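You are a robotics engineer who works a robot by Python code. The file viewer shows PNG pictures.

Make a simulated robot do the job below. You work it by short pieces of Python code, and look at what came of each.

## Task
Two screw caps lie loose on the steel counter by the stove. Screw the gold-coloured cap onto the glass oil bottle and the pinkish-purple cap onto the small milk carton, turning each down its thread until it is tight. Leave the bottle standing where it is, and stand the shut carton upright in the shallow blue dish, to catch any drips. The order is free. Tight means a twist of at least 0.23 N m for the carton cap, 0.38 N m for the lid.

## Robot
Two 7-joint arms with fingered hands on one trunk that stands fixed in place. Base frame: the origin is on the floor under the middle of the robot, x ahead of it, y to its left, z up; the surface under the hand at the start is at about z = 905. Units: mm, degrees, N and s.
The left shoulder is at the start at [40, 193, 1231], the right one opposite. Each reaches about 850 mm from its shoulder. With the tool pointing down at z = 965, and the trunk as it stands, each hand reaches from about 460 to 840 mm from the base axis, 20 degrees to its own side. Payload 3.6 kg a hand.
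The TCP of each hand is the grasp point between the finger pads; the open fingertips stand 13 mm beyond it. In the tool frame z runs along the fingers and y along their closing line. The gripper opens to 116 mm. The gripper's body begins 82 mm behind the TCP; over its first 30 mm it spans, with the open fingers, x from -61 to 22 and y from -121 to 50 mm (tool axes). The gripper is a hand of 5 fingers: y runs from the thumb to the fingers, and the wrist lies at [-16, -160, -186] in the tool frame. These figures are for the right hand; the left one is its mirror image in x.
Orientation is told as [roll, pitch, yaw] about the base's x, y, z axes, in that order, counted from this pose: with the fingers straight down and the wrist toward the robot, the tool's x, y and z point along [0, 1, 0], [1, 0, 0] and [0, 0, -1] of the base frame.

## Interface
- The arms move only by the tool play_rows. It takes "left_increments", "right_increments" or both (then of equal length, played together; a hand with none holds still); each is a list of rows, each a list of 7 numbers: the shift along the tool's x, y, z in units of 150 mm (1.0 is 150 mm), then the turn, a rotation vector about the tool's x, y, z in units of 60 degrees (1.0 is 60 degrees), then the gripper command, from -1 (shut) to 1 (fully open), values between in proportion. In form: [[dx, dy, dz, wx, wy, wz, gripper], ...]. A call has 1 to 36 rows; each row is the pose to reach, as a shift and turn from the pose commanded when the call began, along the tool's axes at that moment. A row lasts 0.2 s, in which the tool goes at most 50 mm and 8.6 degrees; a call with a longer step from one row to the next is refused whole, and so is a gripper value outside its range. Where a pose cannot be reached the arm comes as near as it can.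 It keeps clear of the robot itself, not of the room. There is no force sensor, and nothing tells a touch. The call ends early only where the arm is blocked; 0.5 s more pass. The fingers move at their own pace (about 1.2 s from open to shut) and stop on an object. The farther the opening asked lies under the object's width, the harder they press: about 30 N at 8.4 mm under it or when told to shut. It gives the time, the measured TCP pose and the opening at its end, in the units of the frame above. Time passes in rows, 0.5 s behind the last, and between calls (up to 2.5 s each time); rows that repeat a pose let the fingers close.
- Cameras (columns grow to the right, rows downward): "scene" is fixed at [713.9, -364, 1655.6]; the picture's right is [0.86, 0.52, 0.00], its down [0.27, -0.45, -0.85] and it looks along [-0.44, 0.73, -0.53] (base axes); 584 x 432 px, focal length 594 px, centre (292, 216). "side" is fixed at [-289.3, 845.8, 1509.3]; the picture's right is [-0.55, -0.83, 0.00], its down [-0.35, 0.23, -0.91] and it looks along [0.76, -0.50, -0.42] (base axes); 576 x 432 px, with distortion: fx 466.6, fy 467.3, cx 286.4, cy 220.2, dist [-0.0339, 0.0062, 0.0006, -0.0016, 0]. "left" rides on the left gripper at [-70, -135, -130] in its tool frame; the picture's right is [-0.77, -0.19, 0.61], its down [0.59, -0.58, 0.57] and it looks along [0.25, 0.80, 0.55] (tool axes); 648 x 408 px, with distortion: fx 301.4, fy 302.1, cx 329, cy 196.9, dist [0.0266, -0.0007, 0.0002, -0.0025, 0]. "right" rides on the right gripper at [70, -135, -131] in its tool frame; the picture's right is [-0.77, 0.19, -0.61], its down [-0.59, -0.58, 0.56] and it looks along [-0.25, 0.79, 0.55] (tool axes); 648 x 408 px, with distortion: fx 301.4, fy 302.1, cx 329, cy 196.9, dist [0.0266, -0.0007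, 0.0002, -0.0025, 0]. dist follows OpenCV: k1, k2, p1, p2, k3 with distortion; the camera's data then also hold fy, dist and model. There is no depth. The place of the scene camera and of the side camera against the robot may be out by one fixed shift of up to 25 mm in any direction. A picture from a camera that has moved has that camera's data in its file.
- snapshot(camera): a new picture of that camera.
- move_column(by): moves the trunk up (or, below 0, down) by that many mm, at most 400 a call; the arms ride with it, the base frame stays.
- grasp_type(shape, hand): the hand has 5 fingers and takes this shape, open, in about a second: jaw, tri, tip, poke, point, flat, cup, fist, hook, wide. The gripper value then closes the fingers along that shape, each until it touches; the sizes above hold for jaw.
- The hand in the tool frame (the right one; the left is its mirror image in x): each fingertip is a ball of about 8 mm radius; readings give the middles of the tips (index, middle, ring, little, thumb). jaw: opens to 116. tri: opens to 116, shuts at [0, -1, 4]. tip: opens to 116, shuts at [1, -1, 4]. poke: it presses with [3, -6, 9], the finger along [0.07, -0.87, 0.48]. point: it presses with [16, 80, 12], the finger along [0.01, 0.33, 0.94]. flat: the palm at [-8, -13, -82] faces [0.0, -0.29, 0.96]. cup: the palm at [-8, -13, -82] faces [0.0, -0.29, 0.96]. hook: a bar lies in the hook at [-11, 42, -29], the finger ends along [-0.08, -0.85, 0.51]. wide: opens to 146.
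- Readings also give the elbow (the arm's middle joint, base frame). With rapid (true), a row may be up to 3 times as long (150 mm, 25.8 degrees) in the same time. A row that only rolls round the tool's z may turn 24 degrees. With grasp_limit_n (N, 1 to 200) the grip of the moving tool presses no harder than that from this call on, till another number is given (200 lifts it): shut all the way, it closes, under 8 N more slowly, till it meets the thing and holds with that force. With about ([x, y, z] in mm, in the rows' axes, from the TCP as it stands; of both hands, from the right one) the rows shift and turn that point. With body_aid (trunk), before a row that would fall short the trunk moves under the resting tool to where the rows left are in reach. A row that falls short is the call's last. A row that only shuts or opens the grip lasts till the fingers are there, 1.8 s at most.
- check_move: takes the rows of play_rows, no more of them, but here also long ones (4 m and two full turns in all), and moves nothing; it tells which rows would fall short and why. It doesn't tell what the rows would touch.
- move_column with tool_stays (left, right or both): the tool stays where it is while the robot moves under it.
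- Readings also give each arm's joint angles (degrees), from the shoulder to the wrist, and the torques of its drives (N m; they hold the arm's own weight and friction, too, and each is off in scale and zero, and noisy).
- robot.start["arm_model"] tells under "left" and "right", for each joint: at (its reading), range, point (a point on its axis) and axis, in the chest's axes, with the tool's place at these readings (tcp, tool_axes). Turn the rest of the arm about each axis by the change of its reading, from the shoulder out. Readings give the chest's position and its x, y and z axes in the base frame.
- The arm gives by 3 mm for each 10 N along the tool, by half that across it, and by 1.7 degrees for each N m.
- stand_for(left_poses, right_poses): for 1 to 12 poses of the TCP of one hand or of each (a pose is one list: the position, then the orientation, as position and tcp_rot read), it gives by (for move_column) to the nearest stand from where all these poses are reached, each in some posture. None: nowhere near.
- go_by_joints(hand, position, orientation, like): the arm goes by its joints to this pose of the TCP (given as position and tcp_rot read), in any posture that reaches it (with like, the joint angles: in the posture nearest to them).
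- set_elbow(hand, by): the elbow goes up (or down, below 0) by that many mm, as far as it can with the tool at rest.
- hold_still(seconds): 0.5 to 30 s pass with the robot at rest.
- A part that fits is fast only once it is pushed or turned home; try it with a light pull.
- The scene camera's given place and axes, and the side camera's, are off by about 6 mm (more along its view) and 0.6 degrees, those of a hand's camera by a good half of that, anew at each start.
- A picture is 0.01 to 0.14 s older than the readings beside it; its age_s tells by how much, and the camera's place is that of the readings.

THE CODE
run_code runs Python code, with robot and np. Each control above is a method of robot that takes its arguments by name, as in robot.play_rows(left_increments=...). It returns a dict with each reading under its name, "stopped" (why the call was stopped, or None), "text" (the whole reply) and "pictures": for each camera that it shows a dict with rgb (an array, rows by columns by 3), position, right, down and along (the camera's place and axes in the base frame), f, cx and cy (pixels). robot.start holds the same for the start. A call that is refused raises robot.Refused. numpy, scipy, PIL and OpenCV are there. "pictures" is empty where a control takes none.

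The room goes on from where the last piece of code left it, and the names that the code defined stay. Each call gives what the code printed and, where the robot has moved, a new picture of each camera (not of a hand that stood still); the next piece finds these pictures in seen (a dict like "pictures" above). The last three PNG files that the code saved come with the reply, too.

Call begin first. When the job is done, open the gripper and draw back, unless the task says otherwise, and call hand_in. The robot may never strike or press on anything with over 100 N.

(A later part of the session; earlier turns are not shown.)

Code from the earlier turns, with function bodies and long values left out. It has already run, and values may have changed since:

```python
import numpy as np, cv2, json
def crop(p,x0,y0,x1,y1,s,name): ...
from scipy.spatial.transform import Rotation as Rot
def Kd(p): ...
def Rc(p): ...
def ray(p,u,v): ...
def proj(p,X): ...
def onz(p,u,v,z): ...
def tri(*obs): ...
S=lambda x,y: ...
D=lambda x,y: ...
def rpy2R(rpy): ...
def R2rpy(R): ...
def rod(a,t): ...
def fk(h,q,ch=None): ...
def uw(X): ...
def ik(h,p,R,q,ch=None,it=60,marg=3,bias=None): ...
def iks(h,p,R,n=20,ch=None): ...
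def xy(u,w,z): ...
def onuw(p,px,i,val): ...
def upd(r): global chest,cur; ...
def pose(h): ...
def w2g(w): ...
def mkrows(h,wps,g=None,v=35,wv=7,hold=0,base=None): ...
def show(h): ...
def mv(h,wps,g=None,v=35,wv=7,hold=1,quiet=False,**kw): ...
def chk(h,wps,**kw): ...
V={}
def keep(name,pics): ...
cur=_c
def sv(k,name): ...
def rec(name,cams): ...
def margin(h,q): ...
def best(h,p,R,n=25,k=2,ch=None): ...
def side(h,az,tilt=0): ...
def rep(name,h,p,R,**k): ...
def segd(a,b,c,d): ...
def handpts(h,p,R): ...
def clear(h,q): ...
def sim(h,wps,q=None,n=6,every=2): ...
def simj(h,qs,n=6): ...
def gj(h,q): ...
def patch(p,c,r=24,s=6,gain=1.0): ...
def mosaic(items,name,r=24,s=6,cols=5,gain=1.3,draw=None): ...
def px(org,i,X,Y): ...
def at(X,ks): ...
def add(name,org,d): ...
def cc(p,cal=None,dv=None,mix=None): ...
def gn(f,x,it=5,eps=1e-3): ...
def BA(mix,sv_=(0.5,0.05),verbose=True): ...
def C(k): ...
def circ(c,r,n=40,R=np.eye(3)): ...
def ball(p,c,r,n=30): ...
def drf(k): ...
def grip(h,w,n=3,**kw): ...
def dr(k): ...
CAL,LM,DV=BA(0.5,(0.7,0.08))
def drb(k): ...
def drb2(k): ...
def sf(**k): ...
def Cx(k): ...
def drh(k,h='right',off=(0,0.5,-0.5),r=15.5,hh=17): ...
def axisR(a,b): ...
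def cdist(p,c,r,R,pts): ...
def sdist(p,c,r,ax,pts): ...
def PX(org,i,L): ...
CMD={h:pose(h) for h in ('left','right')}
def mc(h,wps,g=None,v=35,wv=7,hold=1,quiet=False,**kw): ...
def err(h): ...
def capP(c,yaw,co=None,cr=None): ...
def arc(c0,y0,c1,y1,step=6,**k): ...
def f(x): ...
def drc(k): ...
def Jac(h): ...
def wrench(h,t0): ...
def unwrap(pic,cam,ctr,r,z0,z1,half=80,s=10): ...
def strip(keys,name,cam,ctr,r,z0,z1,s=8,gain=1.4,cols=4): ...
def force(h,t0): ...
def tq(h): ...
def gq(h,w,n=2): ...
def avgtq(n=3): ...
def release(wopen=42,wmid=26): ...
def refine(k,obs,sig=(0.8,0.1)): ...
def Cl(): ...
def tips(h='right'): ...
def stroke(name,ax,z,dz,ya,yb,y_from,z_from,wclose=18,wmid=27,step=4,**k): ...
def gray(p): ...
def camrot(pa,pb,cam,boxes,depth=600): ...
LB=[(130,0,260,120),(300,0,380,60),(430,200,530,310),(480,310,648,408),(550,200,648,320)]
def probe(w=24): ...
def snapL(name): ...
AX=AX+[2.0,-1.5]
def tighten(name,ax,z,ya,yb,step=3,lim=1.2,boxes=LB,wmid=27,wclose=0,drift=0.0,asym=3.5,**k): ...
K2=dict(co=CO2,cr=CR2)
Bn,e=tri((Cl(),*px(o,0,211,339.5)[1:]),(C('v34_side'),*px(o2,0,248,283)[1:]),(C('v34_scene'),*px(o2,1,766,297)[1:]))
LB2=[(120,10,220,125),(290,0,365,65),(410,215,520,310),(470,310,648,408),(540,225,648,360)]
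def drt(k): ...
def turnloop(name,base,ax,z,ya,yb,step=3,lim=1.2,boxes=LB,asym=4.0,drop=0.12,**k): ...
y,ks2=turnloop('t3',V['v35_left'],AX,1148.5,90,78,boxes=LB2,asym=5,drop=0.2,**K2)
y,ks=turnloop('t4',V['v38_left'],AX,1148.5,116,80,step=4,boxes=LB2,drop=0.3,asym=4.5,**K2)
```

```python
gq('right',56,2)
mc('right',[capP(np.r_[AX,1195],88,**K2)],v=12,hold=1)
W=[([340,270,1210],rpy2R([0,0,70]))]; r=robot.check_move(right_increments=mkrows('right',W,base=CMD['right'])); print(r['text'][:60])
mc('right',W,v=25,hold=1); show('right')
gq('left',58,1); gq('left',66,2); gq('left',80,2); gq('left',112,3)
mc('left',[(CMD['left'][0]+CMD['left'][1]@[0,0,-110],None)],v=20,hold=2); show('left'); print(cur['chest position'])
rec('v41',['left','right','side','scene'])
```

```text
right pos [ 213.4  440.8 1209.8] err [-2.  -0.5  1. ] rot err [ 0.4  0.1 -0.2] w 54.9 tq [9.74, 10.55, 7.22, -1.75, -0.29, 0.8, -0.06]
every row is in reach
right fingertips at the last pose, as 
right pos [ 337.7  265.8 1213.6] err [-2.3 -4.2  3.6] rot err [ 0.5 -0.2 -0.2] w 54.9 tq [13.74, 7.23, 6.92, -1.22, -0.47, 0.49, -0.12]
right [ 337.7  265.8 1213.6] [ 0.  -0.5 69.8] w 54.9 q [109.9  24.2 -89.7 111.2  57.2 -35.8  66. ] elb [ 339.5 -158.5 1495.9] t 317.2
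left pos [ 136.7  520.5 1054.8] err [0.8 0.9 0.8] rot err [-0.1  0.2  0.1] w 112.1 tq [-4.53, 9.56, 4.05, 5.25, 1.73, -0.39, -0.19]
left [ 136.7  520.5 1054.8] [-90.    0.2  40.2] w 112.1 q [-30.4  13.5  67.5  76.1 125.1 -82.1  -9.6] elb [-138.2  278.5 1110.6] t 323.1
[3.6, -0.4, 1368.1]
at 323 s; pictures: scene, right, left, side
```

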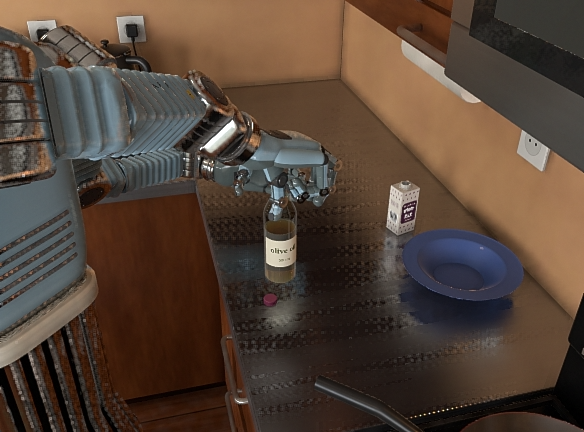

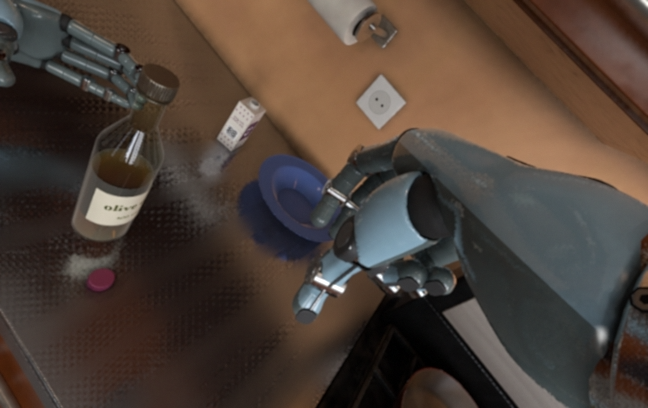

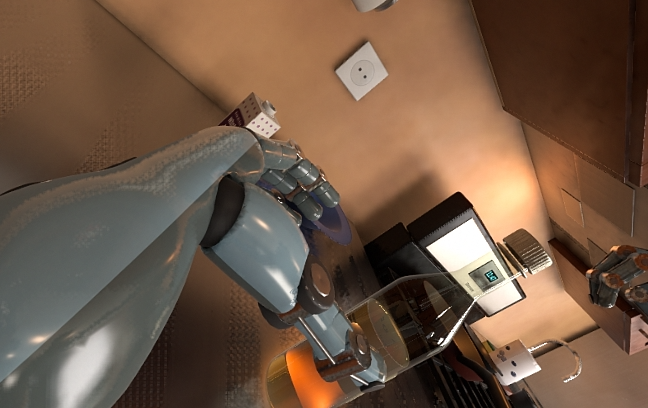

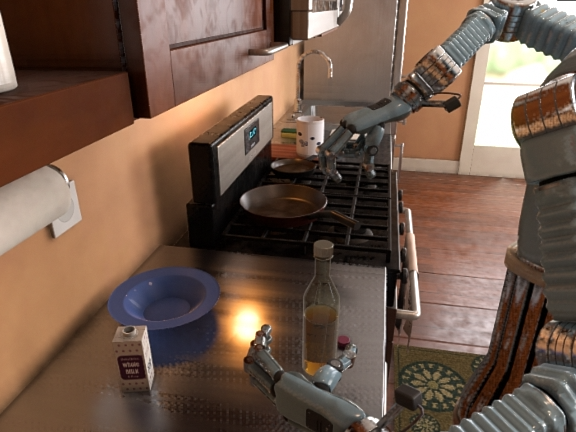

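```python
CMD['right']=(CMD['right'][0]+[-1.5,-2.3,2.2],CMD['right'][1]); CMD['left']=(CMD['left'][0]+[0.6,0.6,0.4],CMD['left'][1])
BOT=np.array([209.5,440.5]); pk=LM['pink']
for y in (45,50,55,60,70):
    R=rpy2R([0,0,y]); W=[([280,300,1050],R),(np.r_[pk[:2],960],R),(np.r_[pk[:2],925],R)]
    r=robot.check_move(right_increments=mkrows('right',W,base=CMD['right'])); print(y,R.T@(np.r_[BOT,925]-np.r_[pk[:2],925]),r['text'].split('\n')[0][:260], sf(right_poses=[[*pk[:2].tolist(),925,0,0,y]]))
```

```text
45 [73.4 41.   0. ] right hand would fall short: row 10, 11 (row 10: the arm would meet the robot's body; short by 4.0 mm and 0.0 degrees; the last pose is in reach with the trunk moved by -50.0 mm; with body_aid the robot looks for a place from which the rows are in reach) -100.0
50 [69.5 47.3  0. ] every row is in reach -100.0
55 [65.1 53.1  0. ] every row is in reach -100.0
60 [60.2 58.6  0. ] every row is in reach -100.0
70 [49.1 68.2  0. ] every row is in reach -100.0
at 323 s; pictures: scene, side
```

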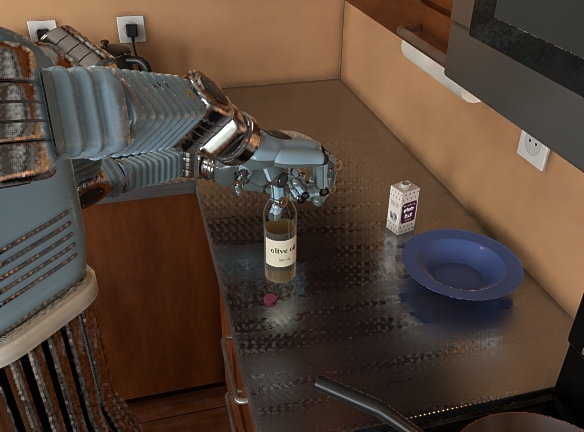

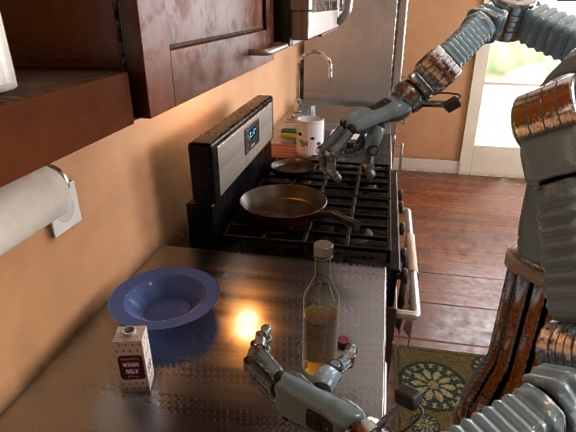

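```python
r=upd(robot.move_column(by=-90,tool_stays='both')); show('left'); show('right'); print(r['chest position'])
CMD={h:pose(h) for h in ('left','right')}
Rp=rpy2R([0,0,50]); pp=np.r_[pk[:2],926]
W=[([300,290,1080],Rp),(pp+Rp@[-30,-5,-45],Rp)]
sim('right',W+[(pp,Rp)],every=6)
r=robot.check_move(right_increments=mkrows('right',W+[(pp+[0,0,20],Rp),(pp,Rp)],base=CMD['right'])); print(r['text'][:200])
gq('right',42,2); mc('right',W,v=25,hold=3); show('right'); rec('v42',['right','side','scene'])
def drp(k):
    p=C(k); c=LM['pink']; t,R=pose('right')
    return [(proj(p,circ(c,12.3)),(0,255,0)),(proj(p,circ(c-[0,0,10],12.3)),(255,255,0))]+[(ball(p,t+R@np.array(cur['right_fingertips'][i]),8),(0,255,255)) for i in (0,1,4)]
o=mosaic([(k,proj(C(k),pk+[0,0,10])[0]) for k in ('v42_right','v42_scene')],'a.png',r=50,s=6,cols=2,draw=drp)
```

```text
left [ 136.   519.7 1055.6] [-90.    0.2  40.2] w 112.1 q [-35.7  13.4  70.5  92.1 128.7 -76.8   3.8] elb [-161.7  276.1 1045.2] t 324.9
right [ 338.1  266.1 1214.1] [ 0.  -0.5 69.8] w 54.9 q [122.2  29.7 -85.7 109.9  78.3 -35.2  55.2] elb [ 319.4 -171.2 1467.7] t 324.9
[13.3, 0.5, 1281.4]
[114.   8. -91. 114.  44. -61. 102.] e 0 elb [ 332.  -73. 1393.] armbot 107 handbot 113 cab 198 lowhand 1075 lowarm 1211
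-
[106. -11. -99. 100.  33. -64. 110.] e 0 elb [ 305.    1. 1306.] armbot 50 handbot 47 cab 287 lowhand 966 lowarm 1102
-
[ 102.  -20. -104.   91.   30.  -63.  111.] e 0 elb [ 281.   27. 1269.] armbot 26 handbot 17 cab 332 lowhand 921 lowarm 1057
-
every row is in reach
right fingertips at the last pose, as now bent (base frame): [[246.0, 390.0, 919.0], [261.0, 380.0, 919.0], [234.0, 321.0, 975.0], [241.0, 313.0, 985.0], [208.0, 330.0, 919.0]]
right pos [250.9 335.5 969.7] err [-1.2 -1.  -1.3] rot err [-0.4  0.2  0.2] w 41.8 tq [9.85, 5.55, 6.55, 1.16, -1.16, -0.14, -0.1]
right [250.9 335.5 969.7] [-0.1  0.4 50.2] w 41.8 q [ 95.6  -9.7 -94.8 101.   29.6 -70.   99.3] elb [ 315.5  -20.2 1260.9] t 329.7
at 330 s; pictures: scene, right, side, a.png
```

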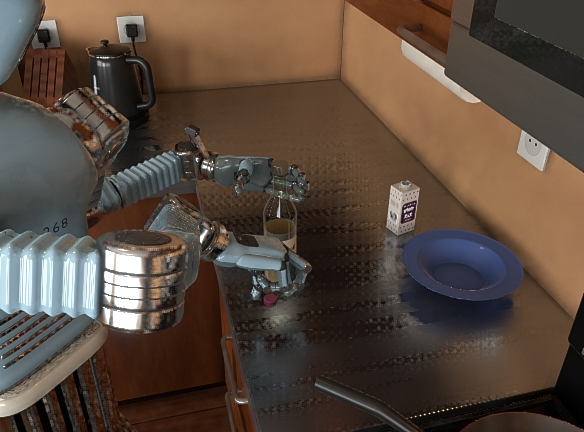

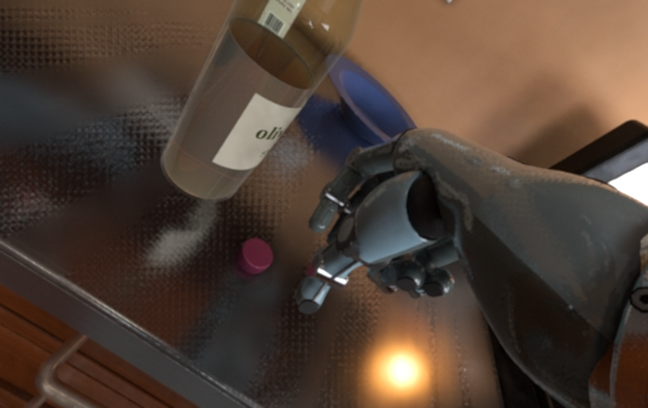

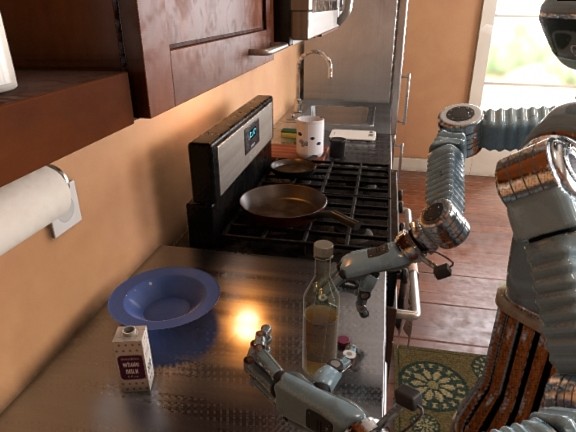

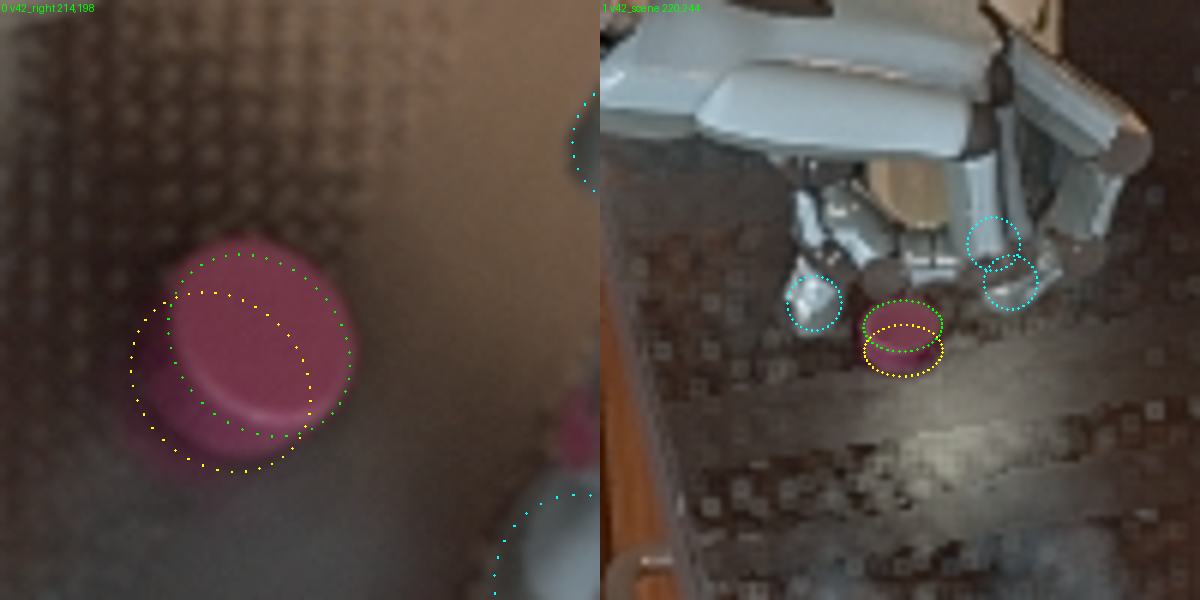

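```python
X=onz(C('v42_right'),*px(o,0,262,333)[1:],923); t,R=pose('right'); print(X,pk,R.T@(X-t))
pk2=(X+pk)/2
pp=np.r_[pk2[:2],926]-Rp@[0.3,0.6,0]+[0.6,0.5,0.6]
mc('right',[(pp+Rp@[-10,0,-22],Rp),(pp+[0,0,14],Rp)],v=8,hold=3); rec('v43',['right','side','scene'])
LM['pink0']=LM['pink'].copy(); LM['pink']=pk2
o=mosaic([(k,proj(C(k),pk+[0,0,5])[0]) for k in ('v43_right','v43_scene')],'a.png',r=50,s=6,cols=2,draw=drp)
```

```text
[232.8 361.1 923. ] [232.4 359.6 923.2] [30.3  8.4 46.6]
right pos [231.5 357.9 938.7] err [-1.5 -2.3 -1.9] rot err [-0.4  0.2  0.2] w 41.8 tq [9.22, 1.88, 6.48, 2.63, -1.19, 0.14, -0.05]
at 332 s; pictures: scene, right, side, a.png
```

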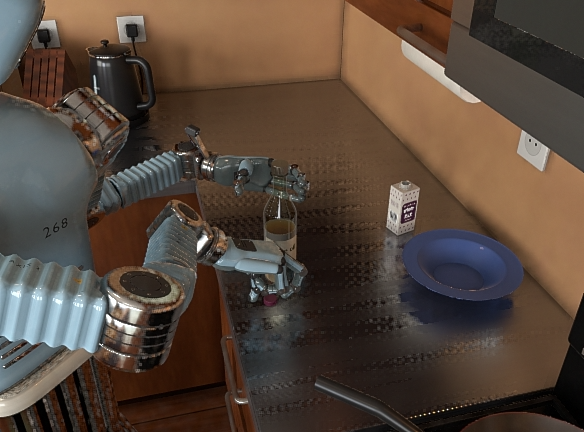

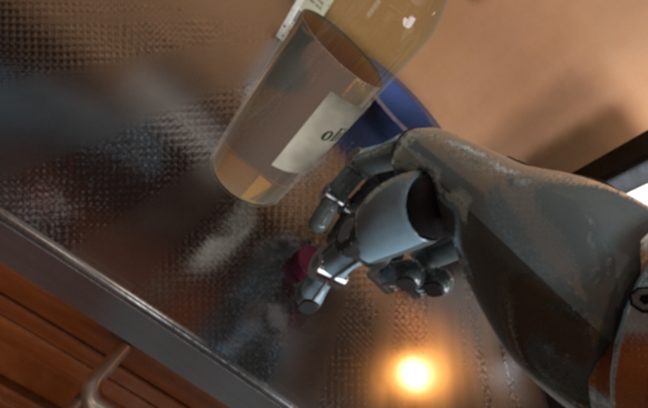

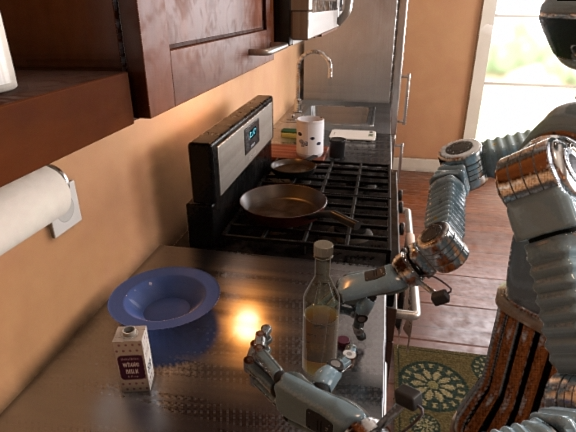

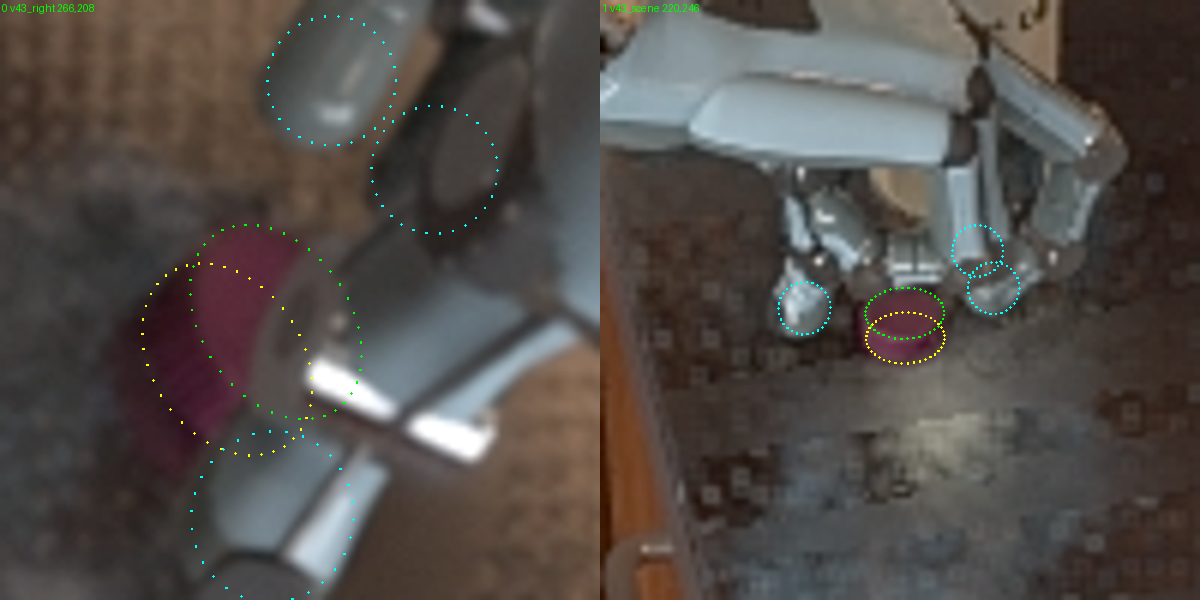

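```python
pp=pp+[0.7,1.0,0]
mc('right',[(np.r_[pp[:2],933],Rp)],v=4,hold=1); T0=tq('right'); J=Jac('right'); print('dtau per N up',np.round(-J[2],2).tolist())
for z in (931.5,930,929,928,927,926,925):
    mc('right',[(np.r_[pp[:2],z],Rp)],v=4,hold=0,quiet=True); d=tq('right')-T0; print(z,pose('right')[0],np.round(d,2).tolist(),force('right',T0),[f[2] for f in cur['right_fingertips']])
    if abs(d[5])>0.33: break
```

```text
right pos [232.3 358.5 930.4] err [-1.4 -2.7 -2.6] rot err [-0.4  0.2  0.2] w 41.8 tq [9.23, 0.8, 6.57, 3.06, -1.23, 0.02, -0.03]
dtau per N up [-0.2, 0.09, -0.36, -0.1, 0.15, -0.02, -0.01]
931.5 [232.1 358.6 930. ] [-0.22, -0.56, -0.63, 0.06, 0.01, 0.14, -0.11] [ 0.3 -0.7  0.9] [3.9, 4.9, -51.8, -59.9, 4.4]
930 [230.6 359.8 927.6] [-0.06, -0.89, -0.29, 0.77, -0.01, 0.18, -0.06] [ 1.3  0.6 -1.2] [3.9, 4.9, -51.8, -59.9, 4.4]
929 [230.8 359.9 927.3] [-1.1, 0.16, -1.17, -0.47, 0.47, -0.06, -0.09] [ 0.  -0.3  3.6] [3.9, 5.9, -51.8, -59.9, 4.4]
928 [230.8 359.9 927.4] [-0.69, 0.28, -1.25, -0.27, 0.51, -0.12, -0.08] [0.3 0.6 2.9] [3.9, 5.9, -51.8, -59.9, 4.4]
927 [231.  360.  927.4] [-2.02, 0.18, -2.51, -0.63, 1.13, -0.13, -0.18] [0.8 0.4 6.8] [4.3, 4.9, -51.8, -59.9, 4.4]
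926 [231.1 360.1 927.4] [-2.0, 0.49, -2.23, -0.55, 1.13, -0.23, -0.19] [0.8 1.2 6.1] [4.3, 4.9, -51.8, -59.9, 4.4]
925 [231.1 360.1 927.1] [-2.3, -0.07, -3.17, -0.4, 1.66, -0.23, -0.24] [2.  2.2 7.7] [3.8, 5.4, -51.8, -59.9, 4.4]
at 335 s; pictures: scene, right, side
```

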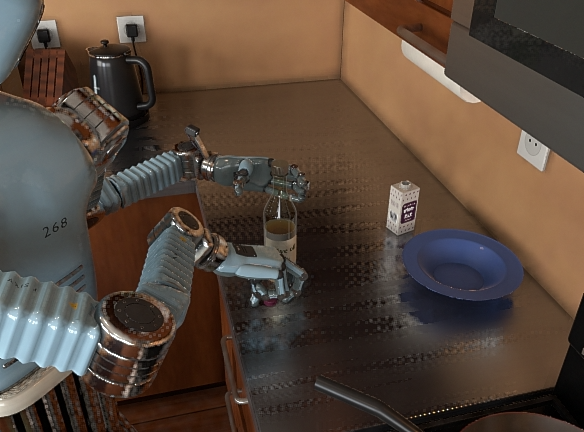

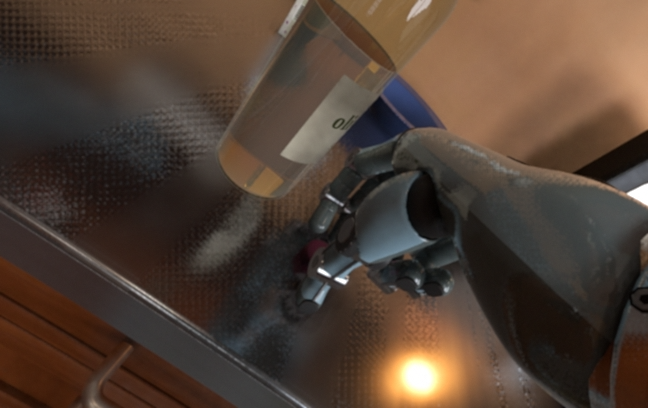

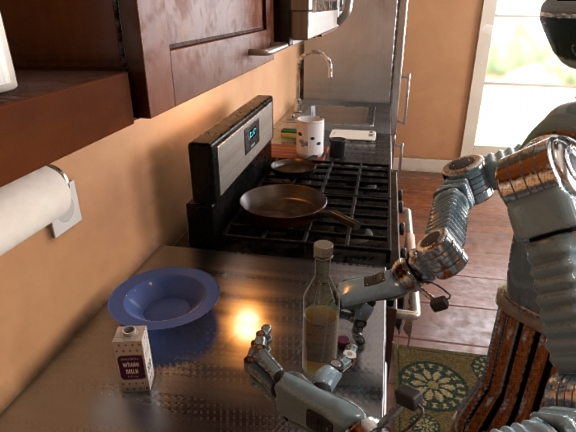

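```python
Rp2=Rp@axisR(2,0)
mc('right',[(np.r_[pp[:2],931],Rp2)],v=3,hold=1); gq('right',30,3); T0=tq('right')
for z in (930,929.3,928.6,928):
    mc('right',[(np.r_[pp[:2],z],Rp2)],v=4,hold=0,quiet=True); d=tq('right')-T0; print(z,pose('right')[0],np.round(d,2).tolist(),force('right',T0))
    if d[4]>0.3: break
rec('v44',['right','scene'])
gq('right',24,3); print(tips()); gq('right',17,3); print(tips(),force('right',T0)); rec('v45',['right','scene'])
o=mosaic([(k,proj(C(k),pk+[0,0,0])[0]) for k in ('v44_right','v45_right')]+[(k,(270,298)) for k in ('v44_scene','v45_scene')],'a.png',r=40,s=6,cols=2,gain=1.7)
```

```text
right pos [232.8 360.6 928.7] err [-0.9 -0.6 -2.3] rot err [-0.1  0.1  0.3] w 42.8 tq [8.39, 0.59, 6.24, 3.09, -0.81, 0.16, -0.19]
930 [233.  358.  927.9] [-0.7, -0.03, -0.3, 0.48, 0.3, 0.01, -0.02] [1.1 1.1 0.2]
tips [[10.6, 19.3, 4.9], [-8.0, 20.1, 5.2], [-0.1, -20.2, 4.0]] dx -0.9 dy -0.2 w 24.8
tips [[9.7, 15.7, 5.2], [-8.5, 16.3, 3.8], [0.1, -17.2, 6.1]] dx -0.7 dy -0.6 w 19.6 [ 1.   1.7 -0.6]
at 341 s; pictures: scene, right, side, a.png
```

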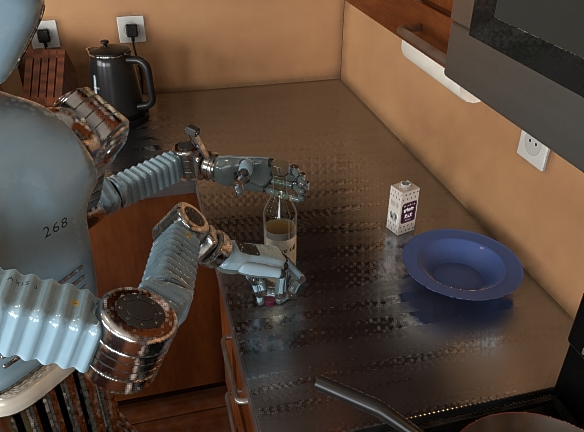

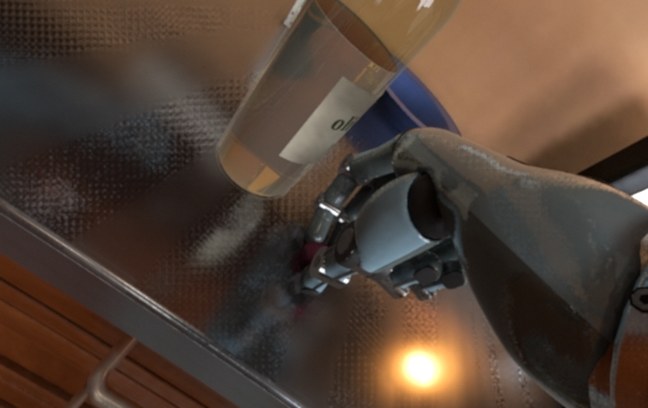

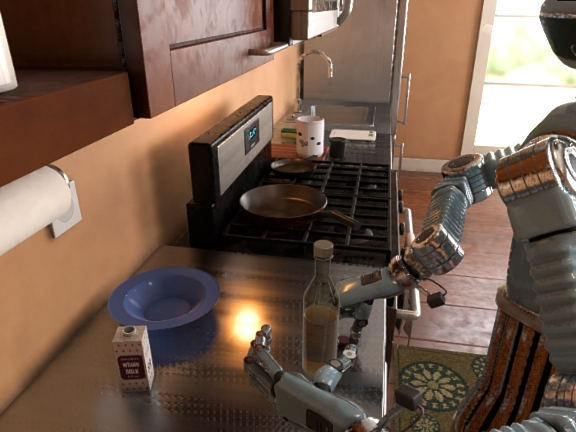

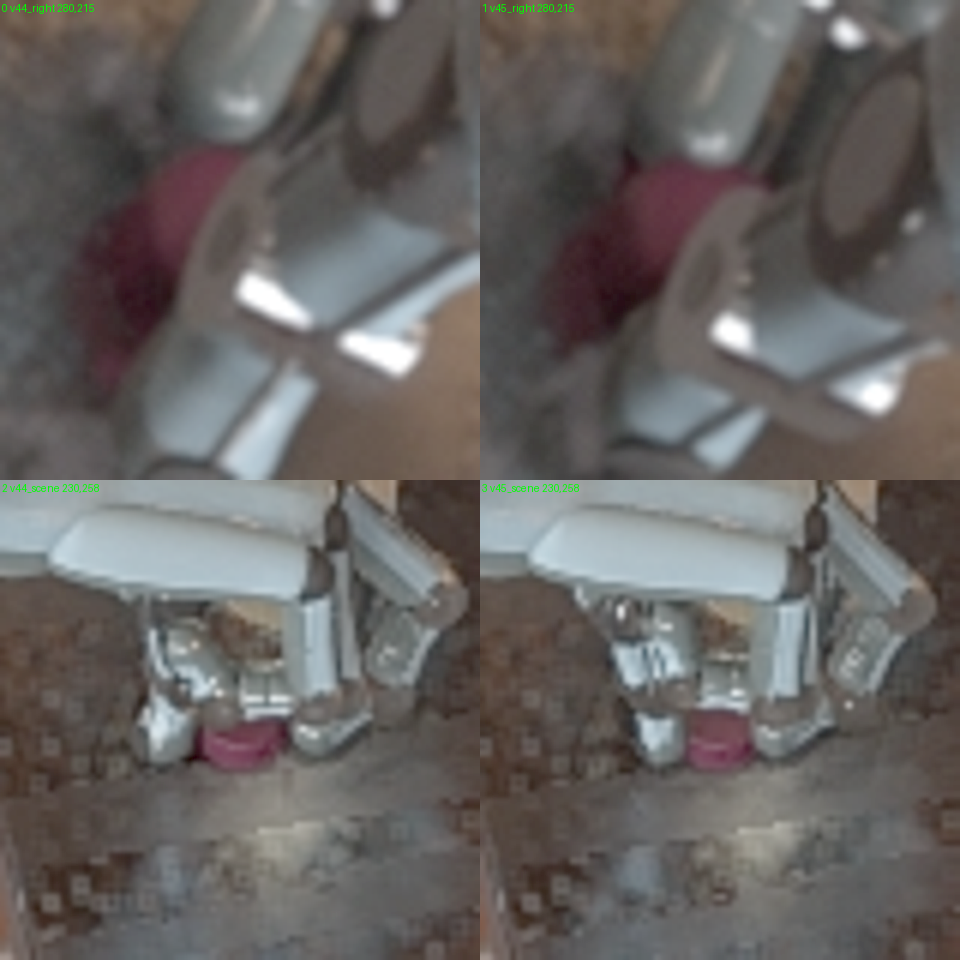

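```python
mc('right',[(np.r_[pp[:2],938],Rp2)],v=4,hold=2); print(tips()); rec('v46',['right','scene'])
o=mosaic([('v46_right',(320,255)),('v46_scene',(270,296))],'a.png',r=40,s=6,cols=2,gain=1.7)
```

```text
right pos [233.3 359.  934.3] err [-0.4 -2.2 -3.7] rot err [-0.2  0.1  0.2] w 19.7 tq [9.01, 0.13, 6.27, 3.29, -1.11, 0.21, -0.1]
tips [[8.6, 17.0, 5.8], [-10.5, 16.8, 4.7], [0.1, -18.5, 4.5]] dx 0.2 dy -0.8 w 19.7
at 342 s; pictures: scene, right, side, a.png
```

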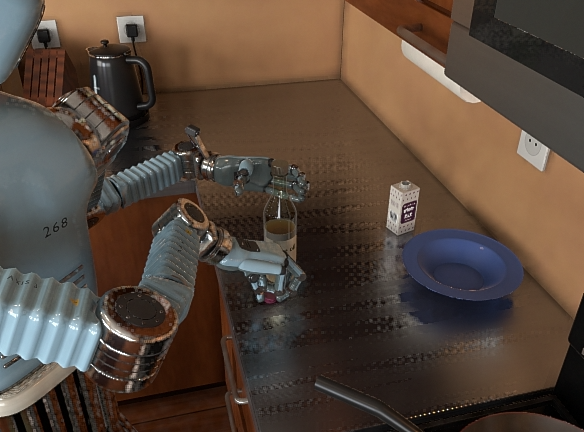

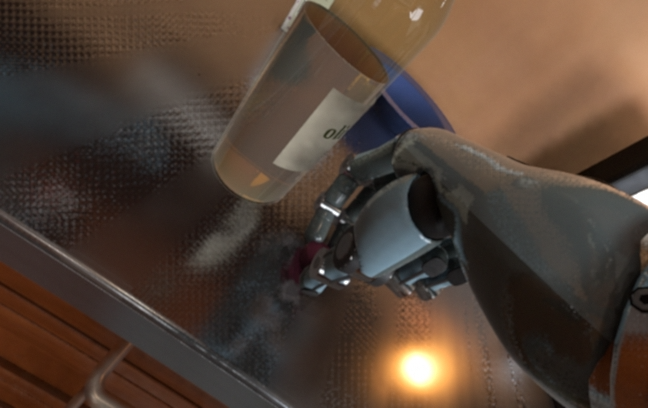

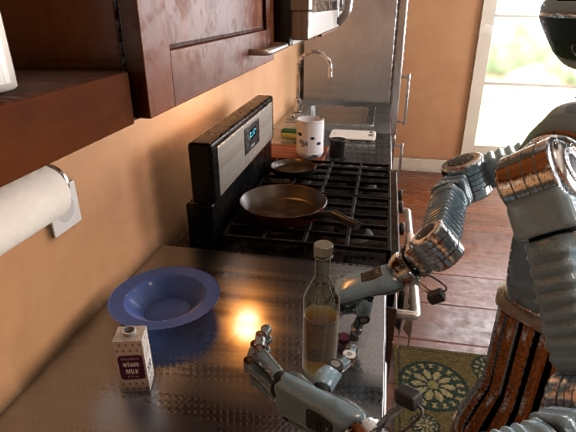

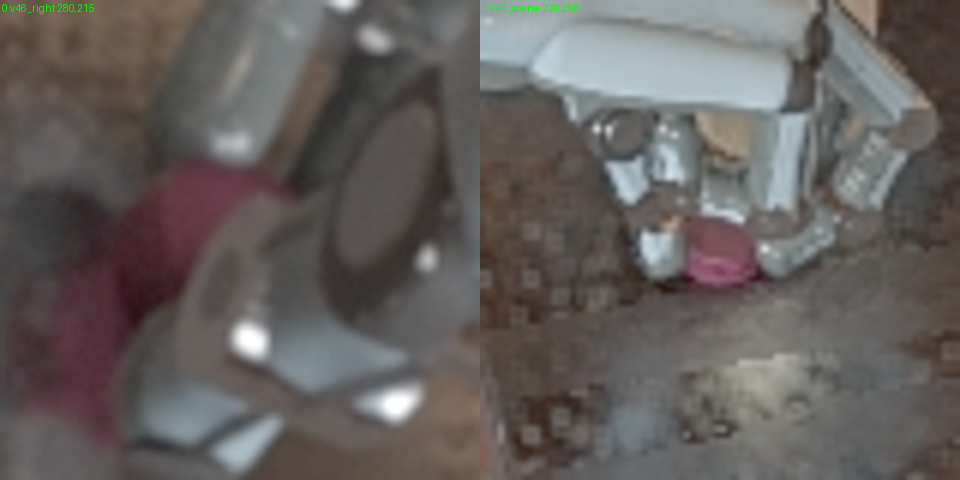

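```python
mc('right',[(np.r_[pp[:2],945]+Rp@[-25,0,0],Rp2),([330,310,960],Rp2)],v=10,hold=1)
mc('right',[([330,330,1060],rpy2R([0,0,80]))],v=15,wv=5,hold=3); print(tips()); show('right'); rec('v47',['right','left','scene','side'])
t,R=pose('right')
o=mosaic([(k,proj(C(k),t+R@[0,0,8])[0]) for k in ('v47_left','v47_right','v47_scene','v47_side')],'a.png',r=30,s=9,cols=2,gain=1.5)
```

```text
right pos [329.2 307.3 958.7] err [-0.8 -2.7 -1.3] rot err [-0.2  0.1  0.3] w 19.2 tq [12.15, 3.1, 6.86, 2.72, -1.02, 0.38, -0.15]
right pos [ 328.1  330.1 1056.6] err [-1.9  0.1 -3.4] rot err [-0.4  0.1  0.3] w 19.2 tq [13.47, 5.39, 7.5, 1.11, -0.38, 0.88, -0.1]
tips [[9.9, 17.3, 4.7], [-10.5, 16.8, 4.7], [0.3, -15.9, 4.7]] dx 0.6 dy 0.6 w 19.2
right [ 328.1  330.1 1056.6] [ 0.   0.4 80.3] w 19.2 q [ 93.9   9.9 -81.6  95.8  60.3 -39.6  38.9] elb [ 355.7 -114.1 1290.6] t 346.8
at 347 s; pictures: scene, right, side, a.png
```

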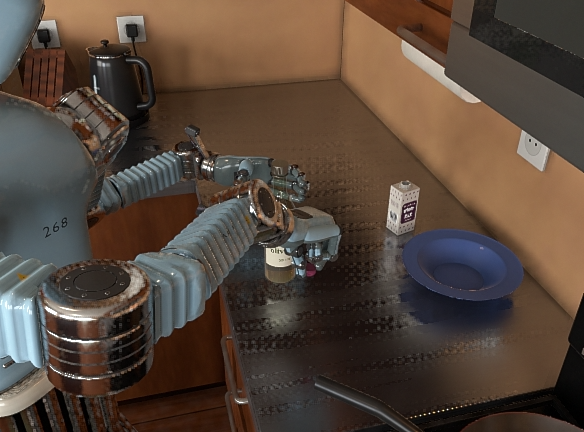

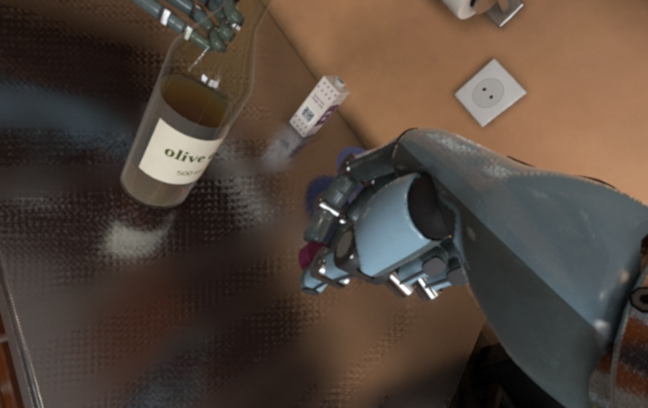

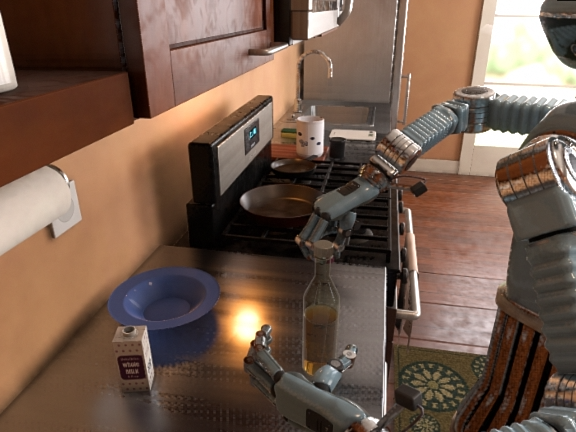

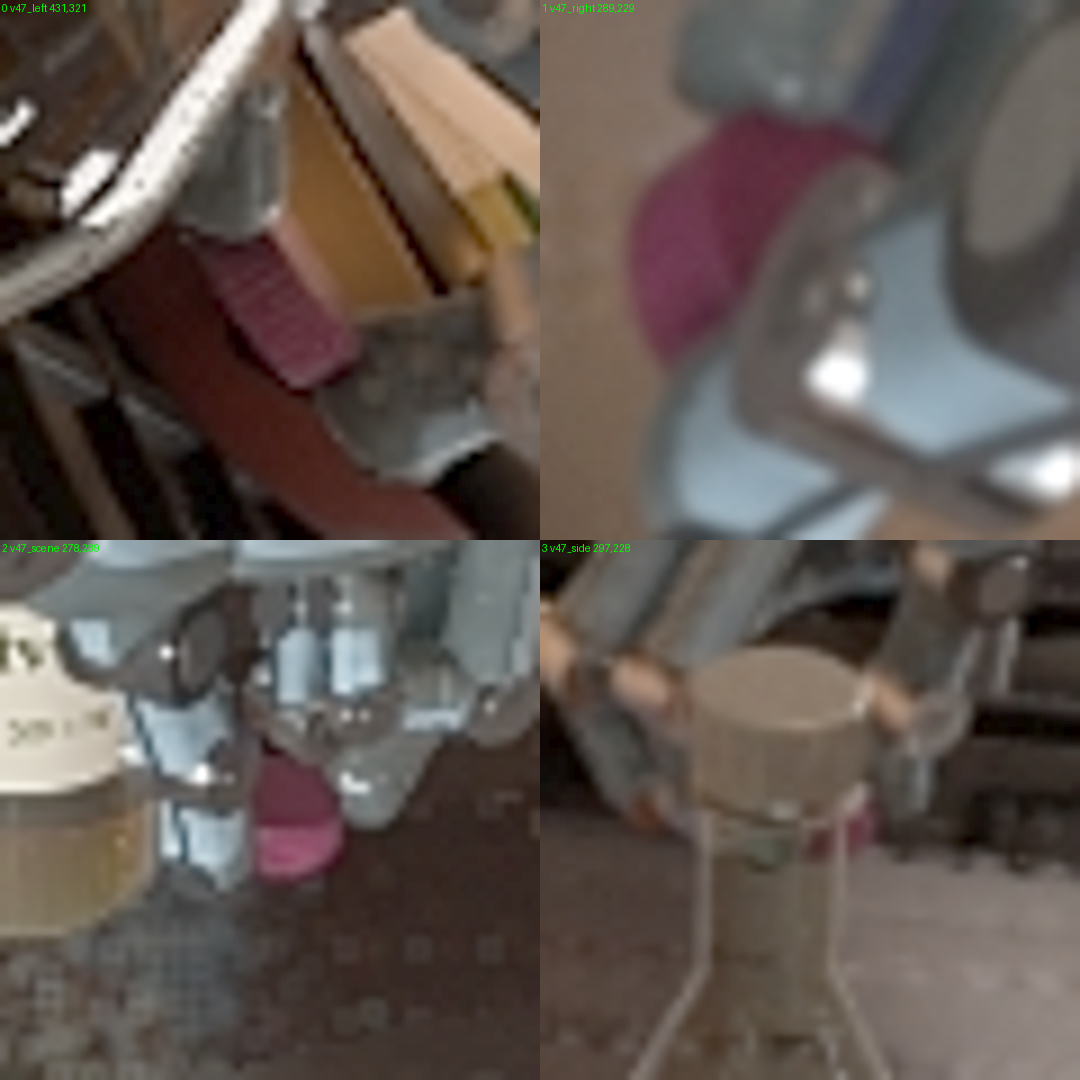

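```python
def drq(k,off=(0,0,13.5),tilt=(0,0),r=12,hh=10):
    p=C(k); t,R=V['v47_right']['tool']; c=t+R@np.array(off,float); Rr=R@axisR(*tilt)
    return [(proj(p,circ(c,r,50,Rr)),(255,255,0)),(proj(p,circ(c-Rr[:,2]*hh,r,50,Rr)),(0,255,0))]
ks=('v47_left','v47_right','v47_scene')
mosaic([(k,proj(C(k),t+R@[0,0,8])[0]) for k in ks],'a.png',r=28,s=9,cols=3,gain=1.5,draw=drq)
mosaic([(k,proj(C(k),t+R@[0,0,8])[0]) for k in ks],'b.png',r=28,s=9,cols=3,gain=1.5,draw=lambda k:drq(k,(0,-1,13),(10,0)));
```

```text
at 347 s; pictures: a.png, b.png
```

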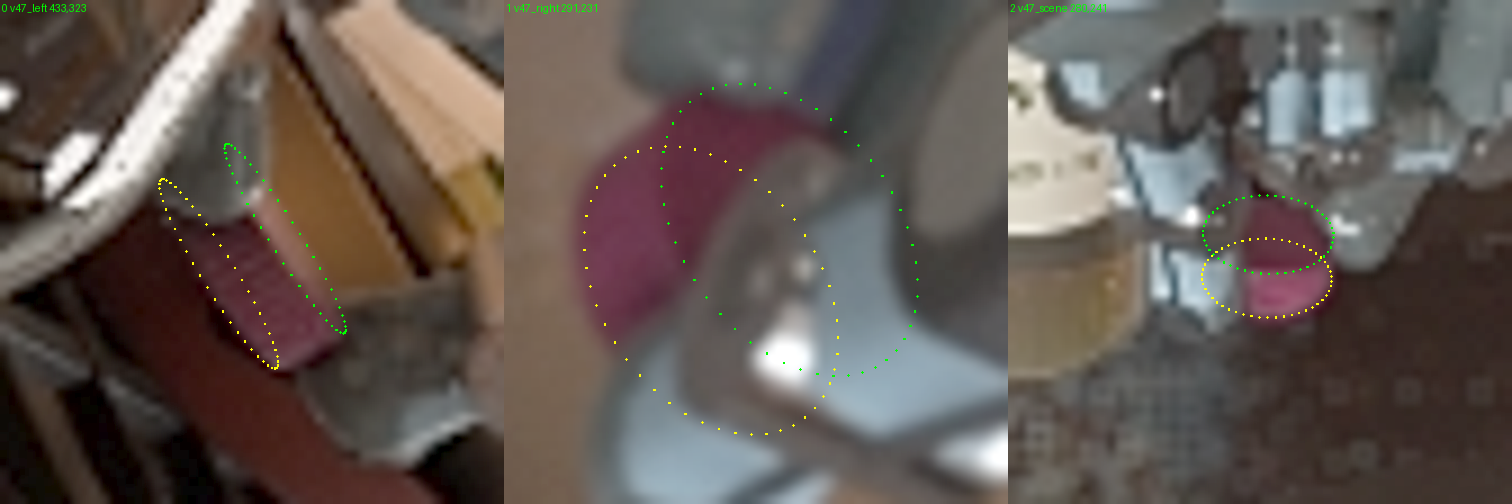

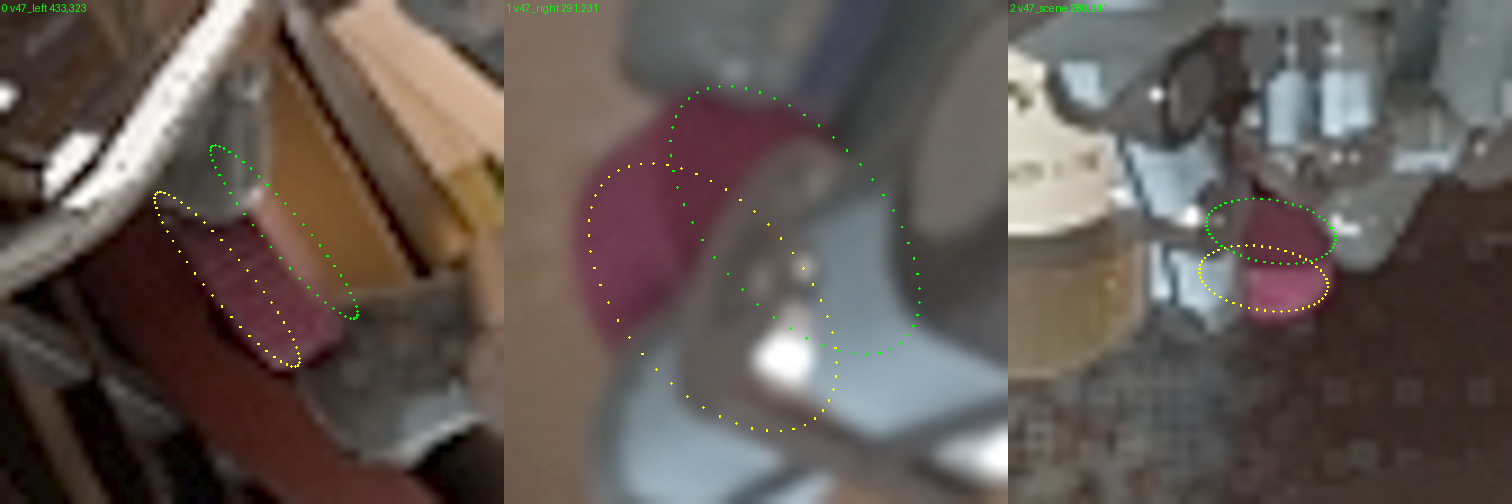

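```python
mc('right',[([400,200,1130],rpy2R([0,0,55])),([470,20,1180],rpy2R([0,0,25]))],v=20,wv=5,hold=1); print(tips()); show('right')
cs=np.array([LM[k] for k in ('c1','c2','c3','c4')]); CC=cs.mean(0); e1=(cs[0]-cs[1]+cs[2]-cs[3])/2; e2=(cs[2]-cs[0]+cs[3]-cs[1])/2
print(CC,np.linalg.norm(e1),np.linalg.norm(e2),np.degrees(np.arctan2(e1[1],e1[0])),np.degrees(np.arctan2(e2[1],e2[0])),LM['spout'])
AZ=-29.2; Rk=side('left',AZ,20); pc=np.r_[CC[:2],992]-Rk@[0,0,3]
W=[([140,680,1070],side('left',-38,15)),(pc+Rk@[0,0,-95],Rk)]
sim('left',W+[(pc,Rk)],every=3)
r=robot.check_move(left_increments=mkrows('left',W+[(pc,Rk)],base=CMD['left'])); print(r['text'])
```

```text
right pos [ 468.2   19.5 1178.9] err [-1.8 -0.5 -1.1] rot err [0.  0.2 0.2] w 19.3 tq [14.28, 5.22, 6.95, -0.76, -1.09, 0.24, -0.13]
tips [[9.9, 17.3, 4.7], [-10.5, 16.8, 4.7], [-0.4, -17.2, 4.7]] dx 0.6 dy -0.1 w 19.3
right [ 468.2   19.5 1178.9] [ 0.1  0.2 25.2] w 19.3 q [ 93.   57.5 -69.7 129.2  57.9 -71.6  74.9] elb [ 309.4 -351.4 1368.6] t 351.2
[ 348.7  722.4 1022. ] 39.28255575103785 47.046644646558654 -28.636917498556592 60.2102692682962 [ 347.7  722.1 1030.2]
[-35.  24.  73.  82. 125. -73.   2.] e 0 elb [-156.  328. 1066.] armbot 176 handbot 127 cab 220 lowhand 1005 lowarm 1011
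[-34.  35.  74.  70. 120. -69.  -1.] e 0 elb [-140.  380. 1094.] armbot 224 handbot 182 cab 199 lowhand 1019 lowarm 1039
-
[-26.  40.  69.  64. 114. -61.  -2.] e 0 elb [ -95.  408. 1091.] armbot 197 handbot 198 cab 217 lowhand 998 lowarm 1034
[-16.  47.  63.  53. 109. -53.  -5.] e 0 elb [ -38.  436. 1097.] armbot 153 handbot 231 cab 235 lowhand 978 lowarm 1019
-
[-13.  43.  59.  59. 106. -48.  -2.] e 0 elb [ -29.  423. 1078.] armbot 131 handbot 203 cab 251 lowhand 962 lowarm 1003
[-11.  40.  54.  63. 103. -42.   1.] e 0 elb [ -15.  412. 1063.] armbot 104 handbot 174 cab 268 lowhand 946 lowarm 987
-
every row is in reach
left fingertips at the last pose, as now bent (base frame): [[384.0, 776.0, 999.0], [378.0, 779.0, 982.0], [369.0, 784.0, 966.0], [350.0, 793.0, 958.0], [318.0, 665.0, 991.0]]
at 351 s; pictures: scene, right, side
```

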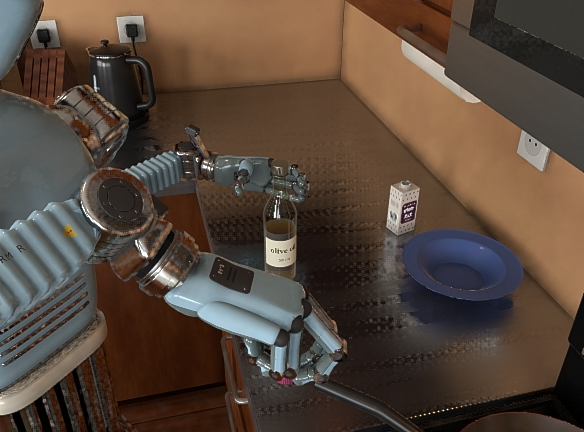

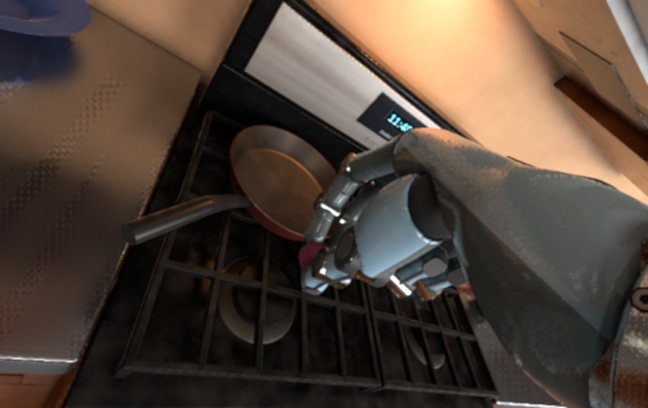

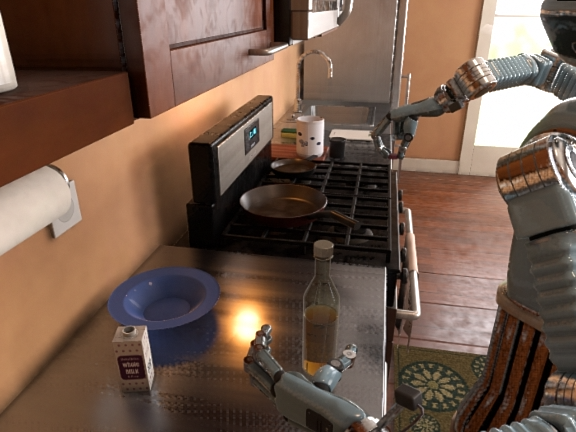

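```python
mc('right',[([420,170,1180],rpy2R([0,0,50]))],v=20,wv=5,hold=1)
mc('left',W,v=25,hold=3); show('left'); print(clear('left',cur['left_joint angles'])); rec('v48',['left'])
def box(c,az,z0,z1,a=39.3,b=47):
    e1=np.array([np.cos(np.radians(az)),np.sin(np.radians(az)),0])*a/2; e2=np.array([-np.sin(np.radians(az)),np.cos(np.radians(az)),0])*b/2
    cs=[np.r_[c[:2],0]+s*e1+t*e2 for s,t in ((1,-1),(-1,-1),(-1,1),(1,1))]; L=[]
    for i in range(4):
        for z in (z0,z1): L+=list(np.linspace(cs[i],cs[(i+1)%4],14)+[0,0,z])
        L+=list(np.linspace(cs[i]+[0,0,z0],cs[i]+[0,0,z1],25))
    return np.array(L)
def drk(k):
    p=C(k); return [(proj(p,box(CC,AZ,913,1022)),(0,255,0)),(proj(p,circ(LM['spout'],9.5)),(255,0,0))]
o=mosaic([('v48_left',proj(C('v48_left'),np.r_[CC[:2],985])[0])],'a.png',r=100,s=5,cols=1,draw=drk)
```

```text
right pos [ 418.9  170.7 1181. ] err [-1.1  0.7  1. ] rot err [-0.2  0.1  0. ] w 19.3 tq [14.56, 6.2, 7.63, -0.08, -0.8, 0.62, -0.13]
left pos [ 269.8  767.9 1024.7] err [ 1.5  0.6 -0.8] rot err [-0.1  0.   0.1] w 112.1 tq [-0.9, 16.58, 4.39, 6.29, 1.28, 0.31, -0.13]
left [ 269.8  767.9 1024.7] [-70.    0.1  60.9] w 112.1 q [-15.1  46.6  63.9  53.1 107.4 -53.5  -4. ] elb [ -35.5  435.6 1093.9] t 357.2
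armbot 151 handbot 231 cab 234 lowhand 980 lowarm 1020
at 357 s; pictures: scene, right, left, side, a.png
```

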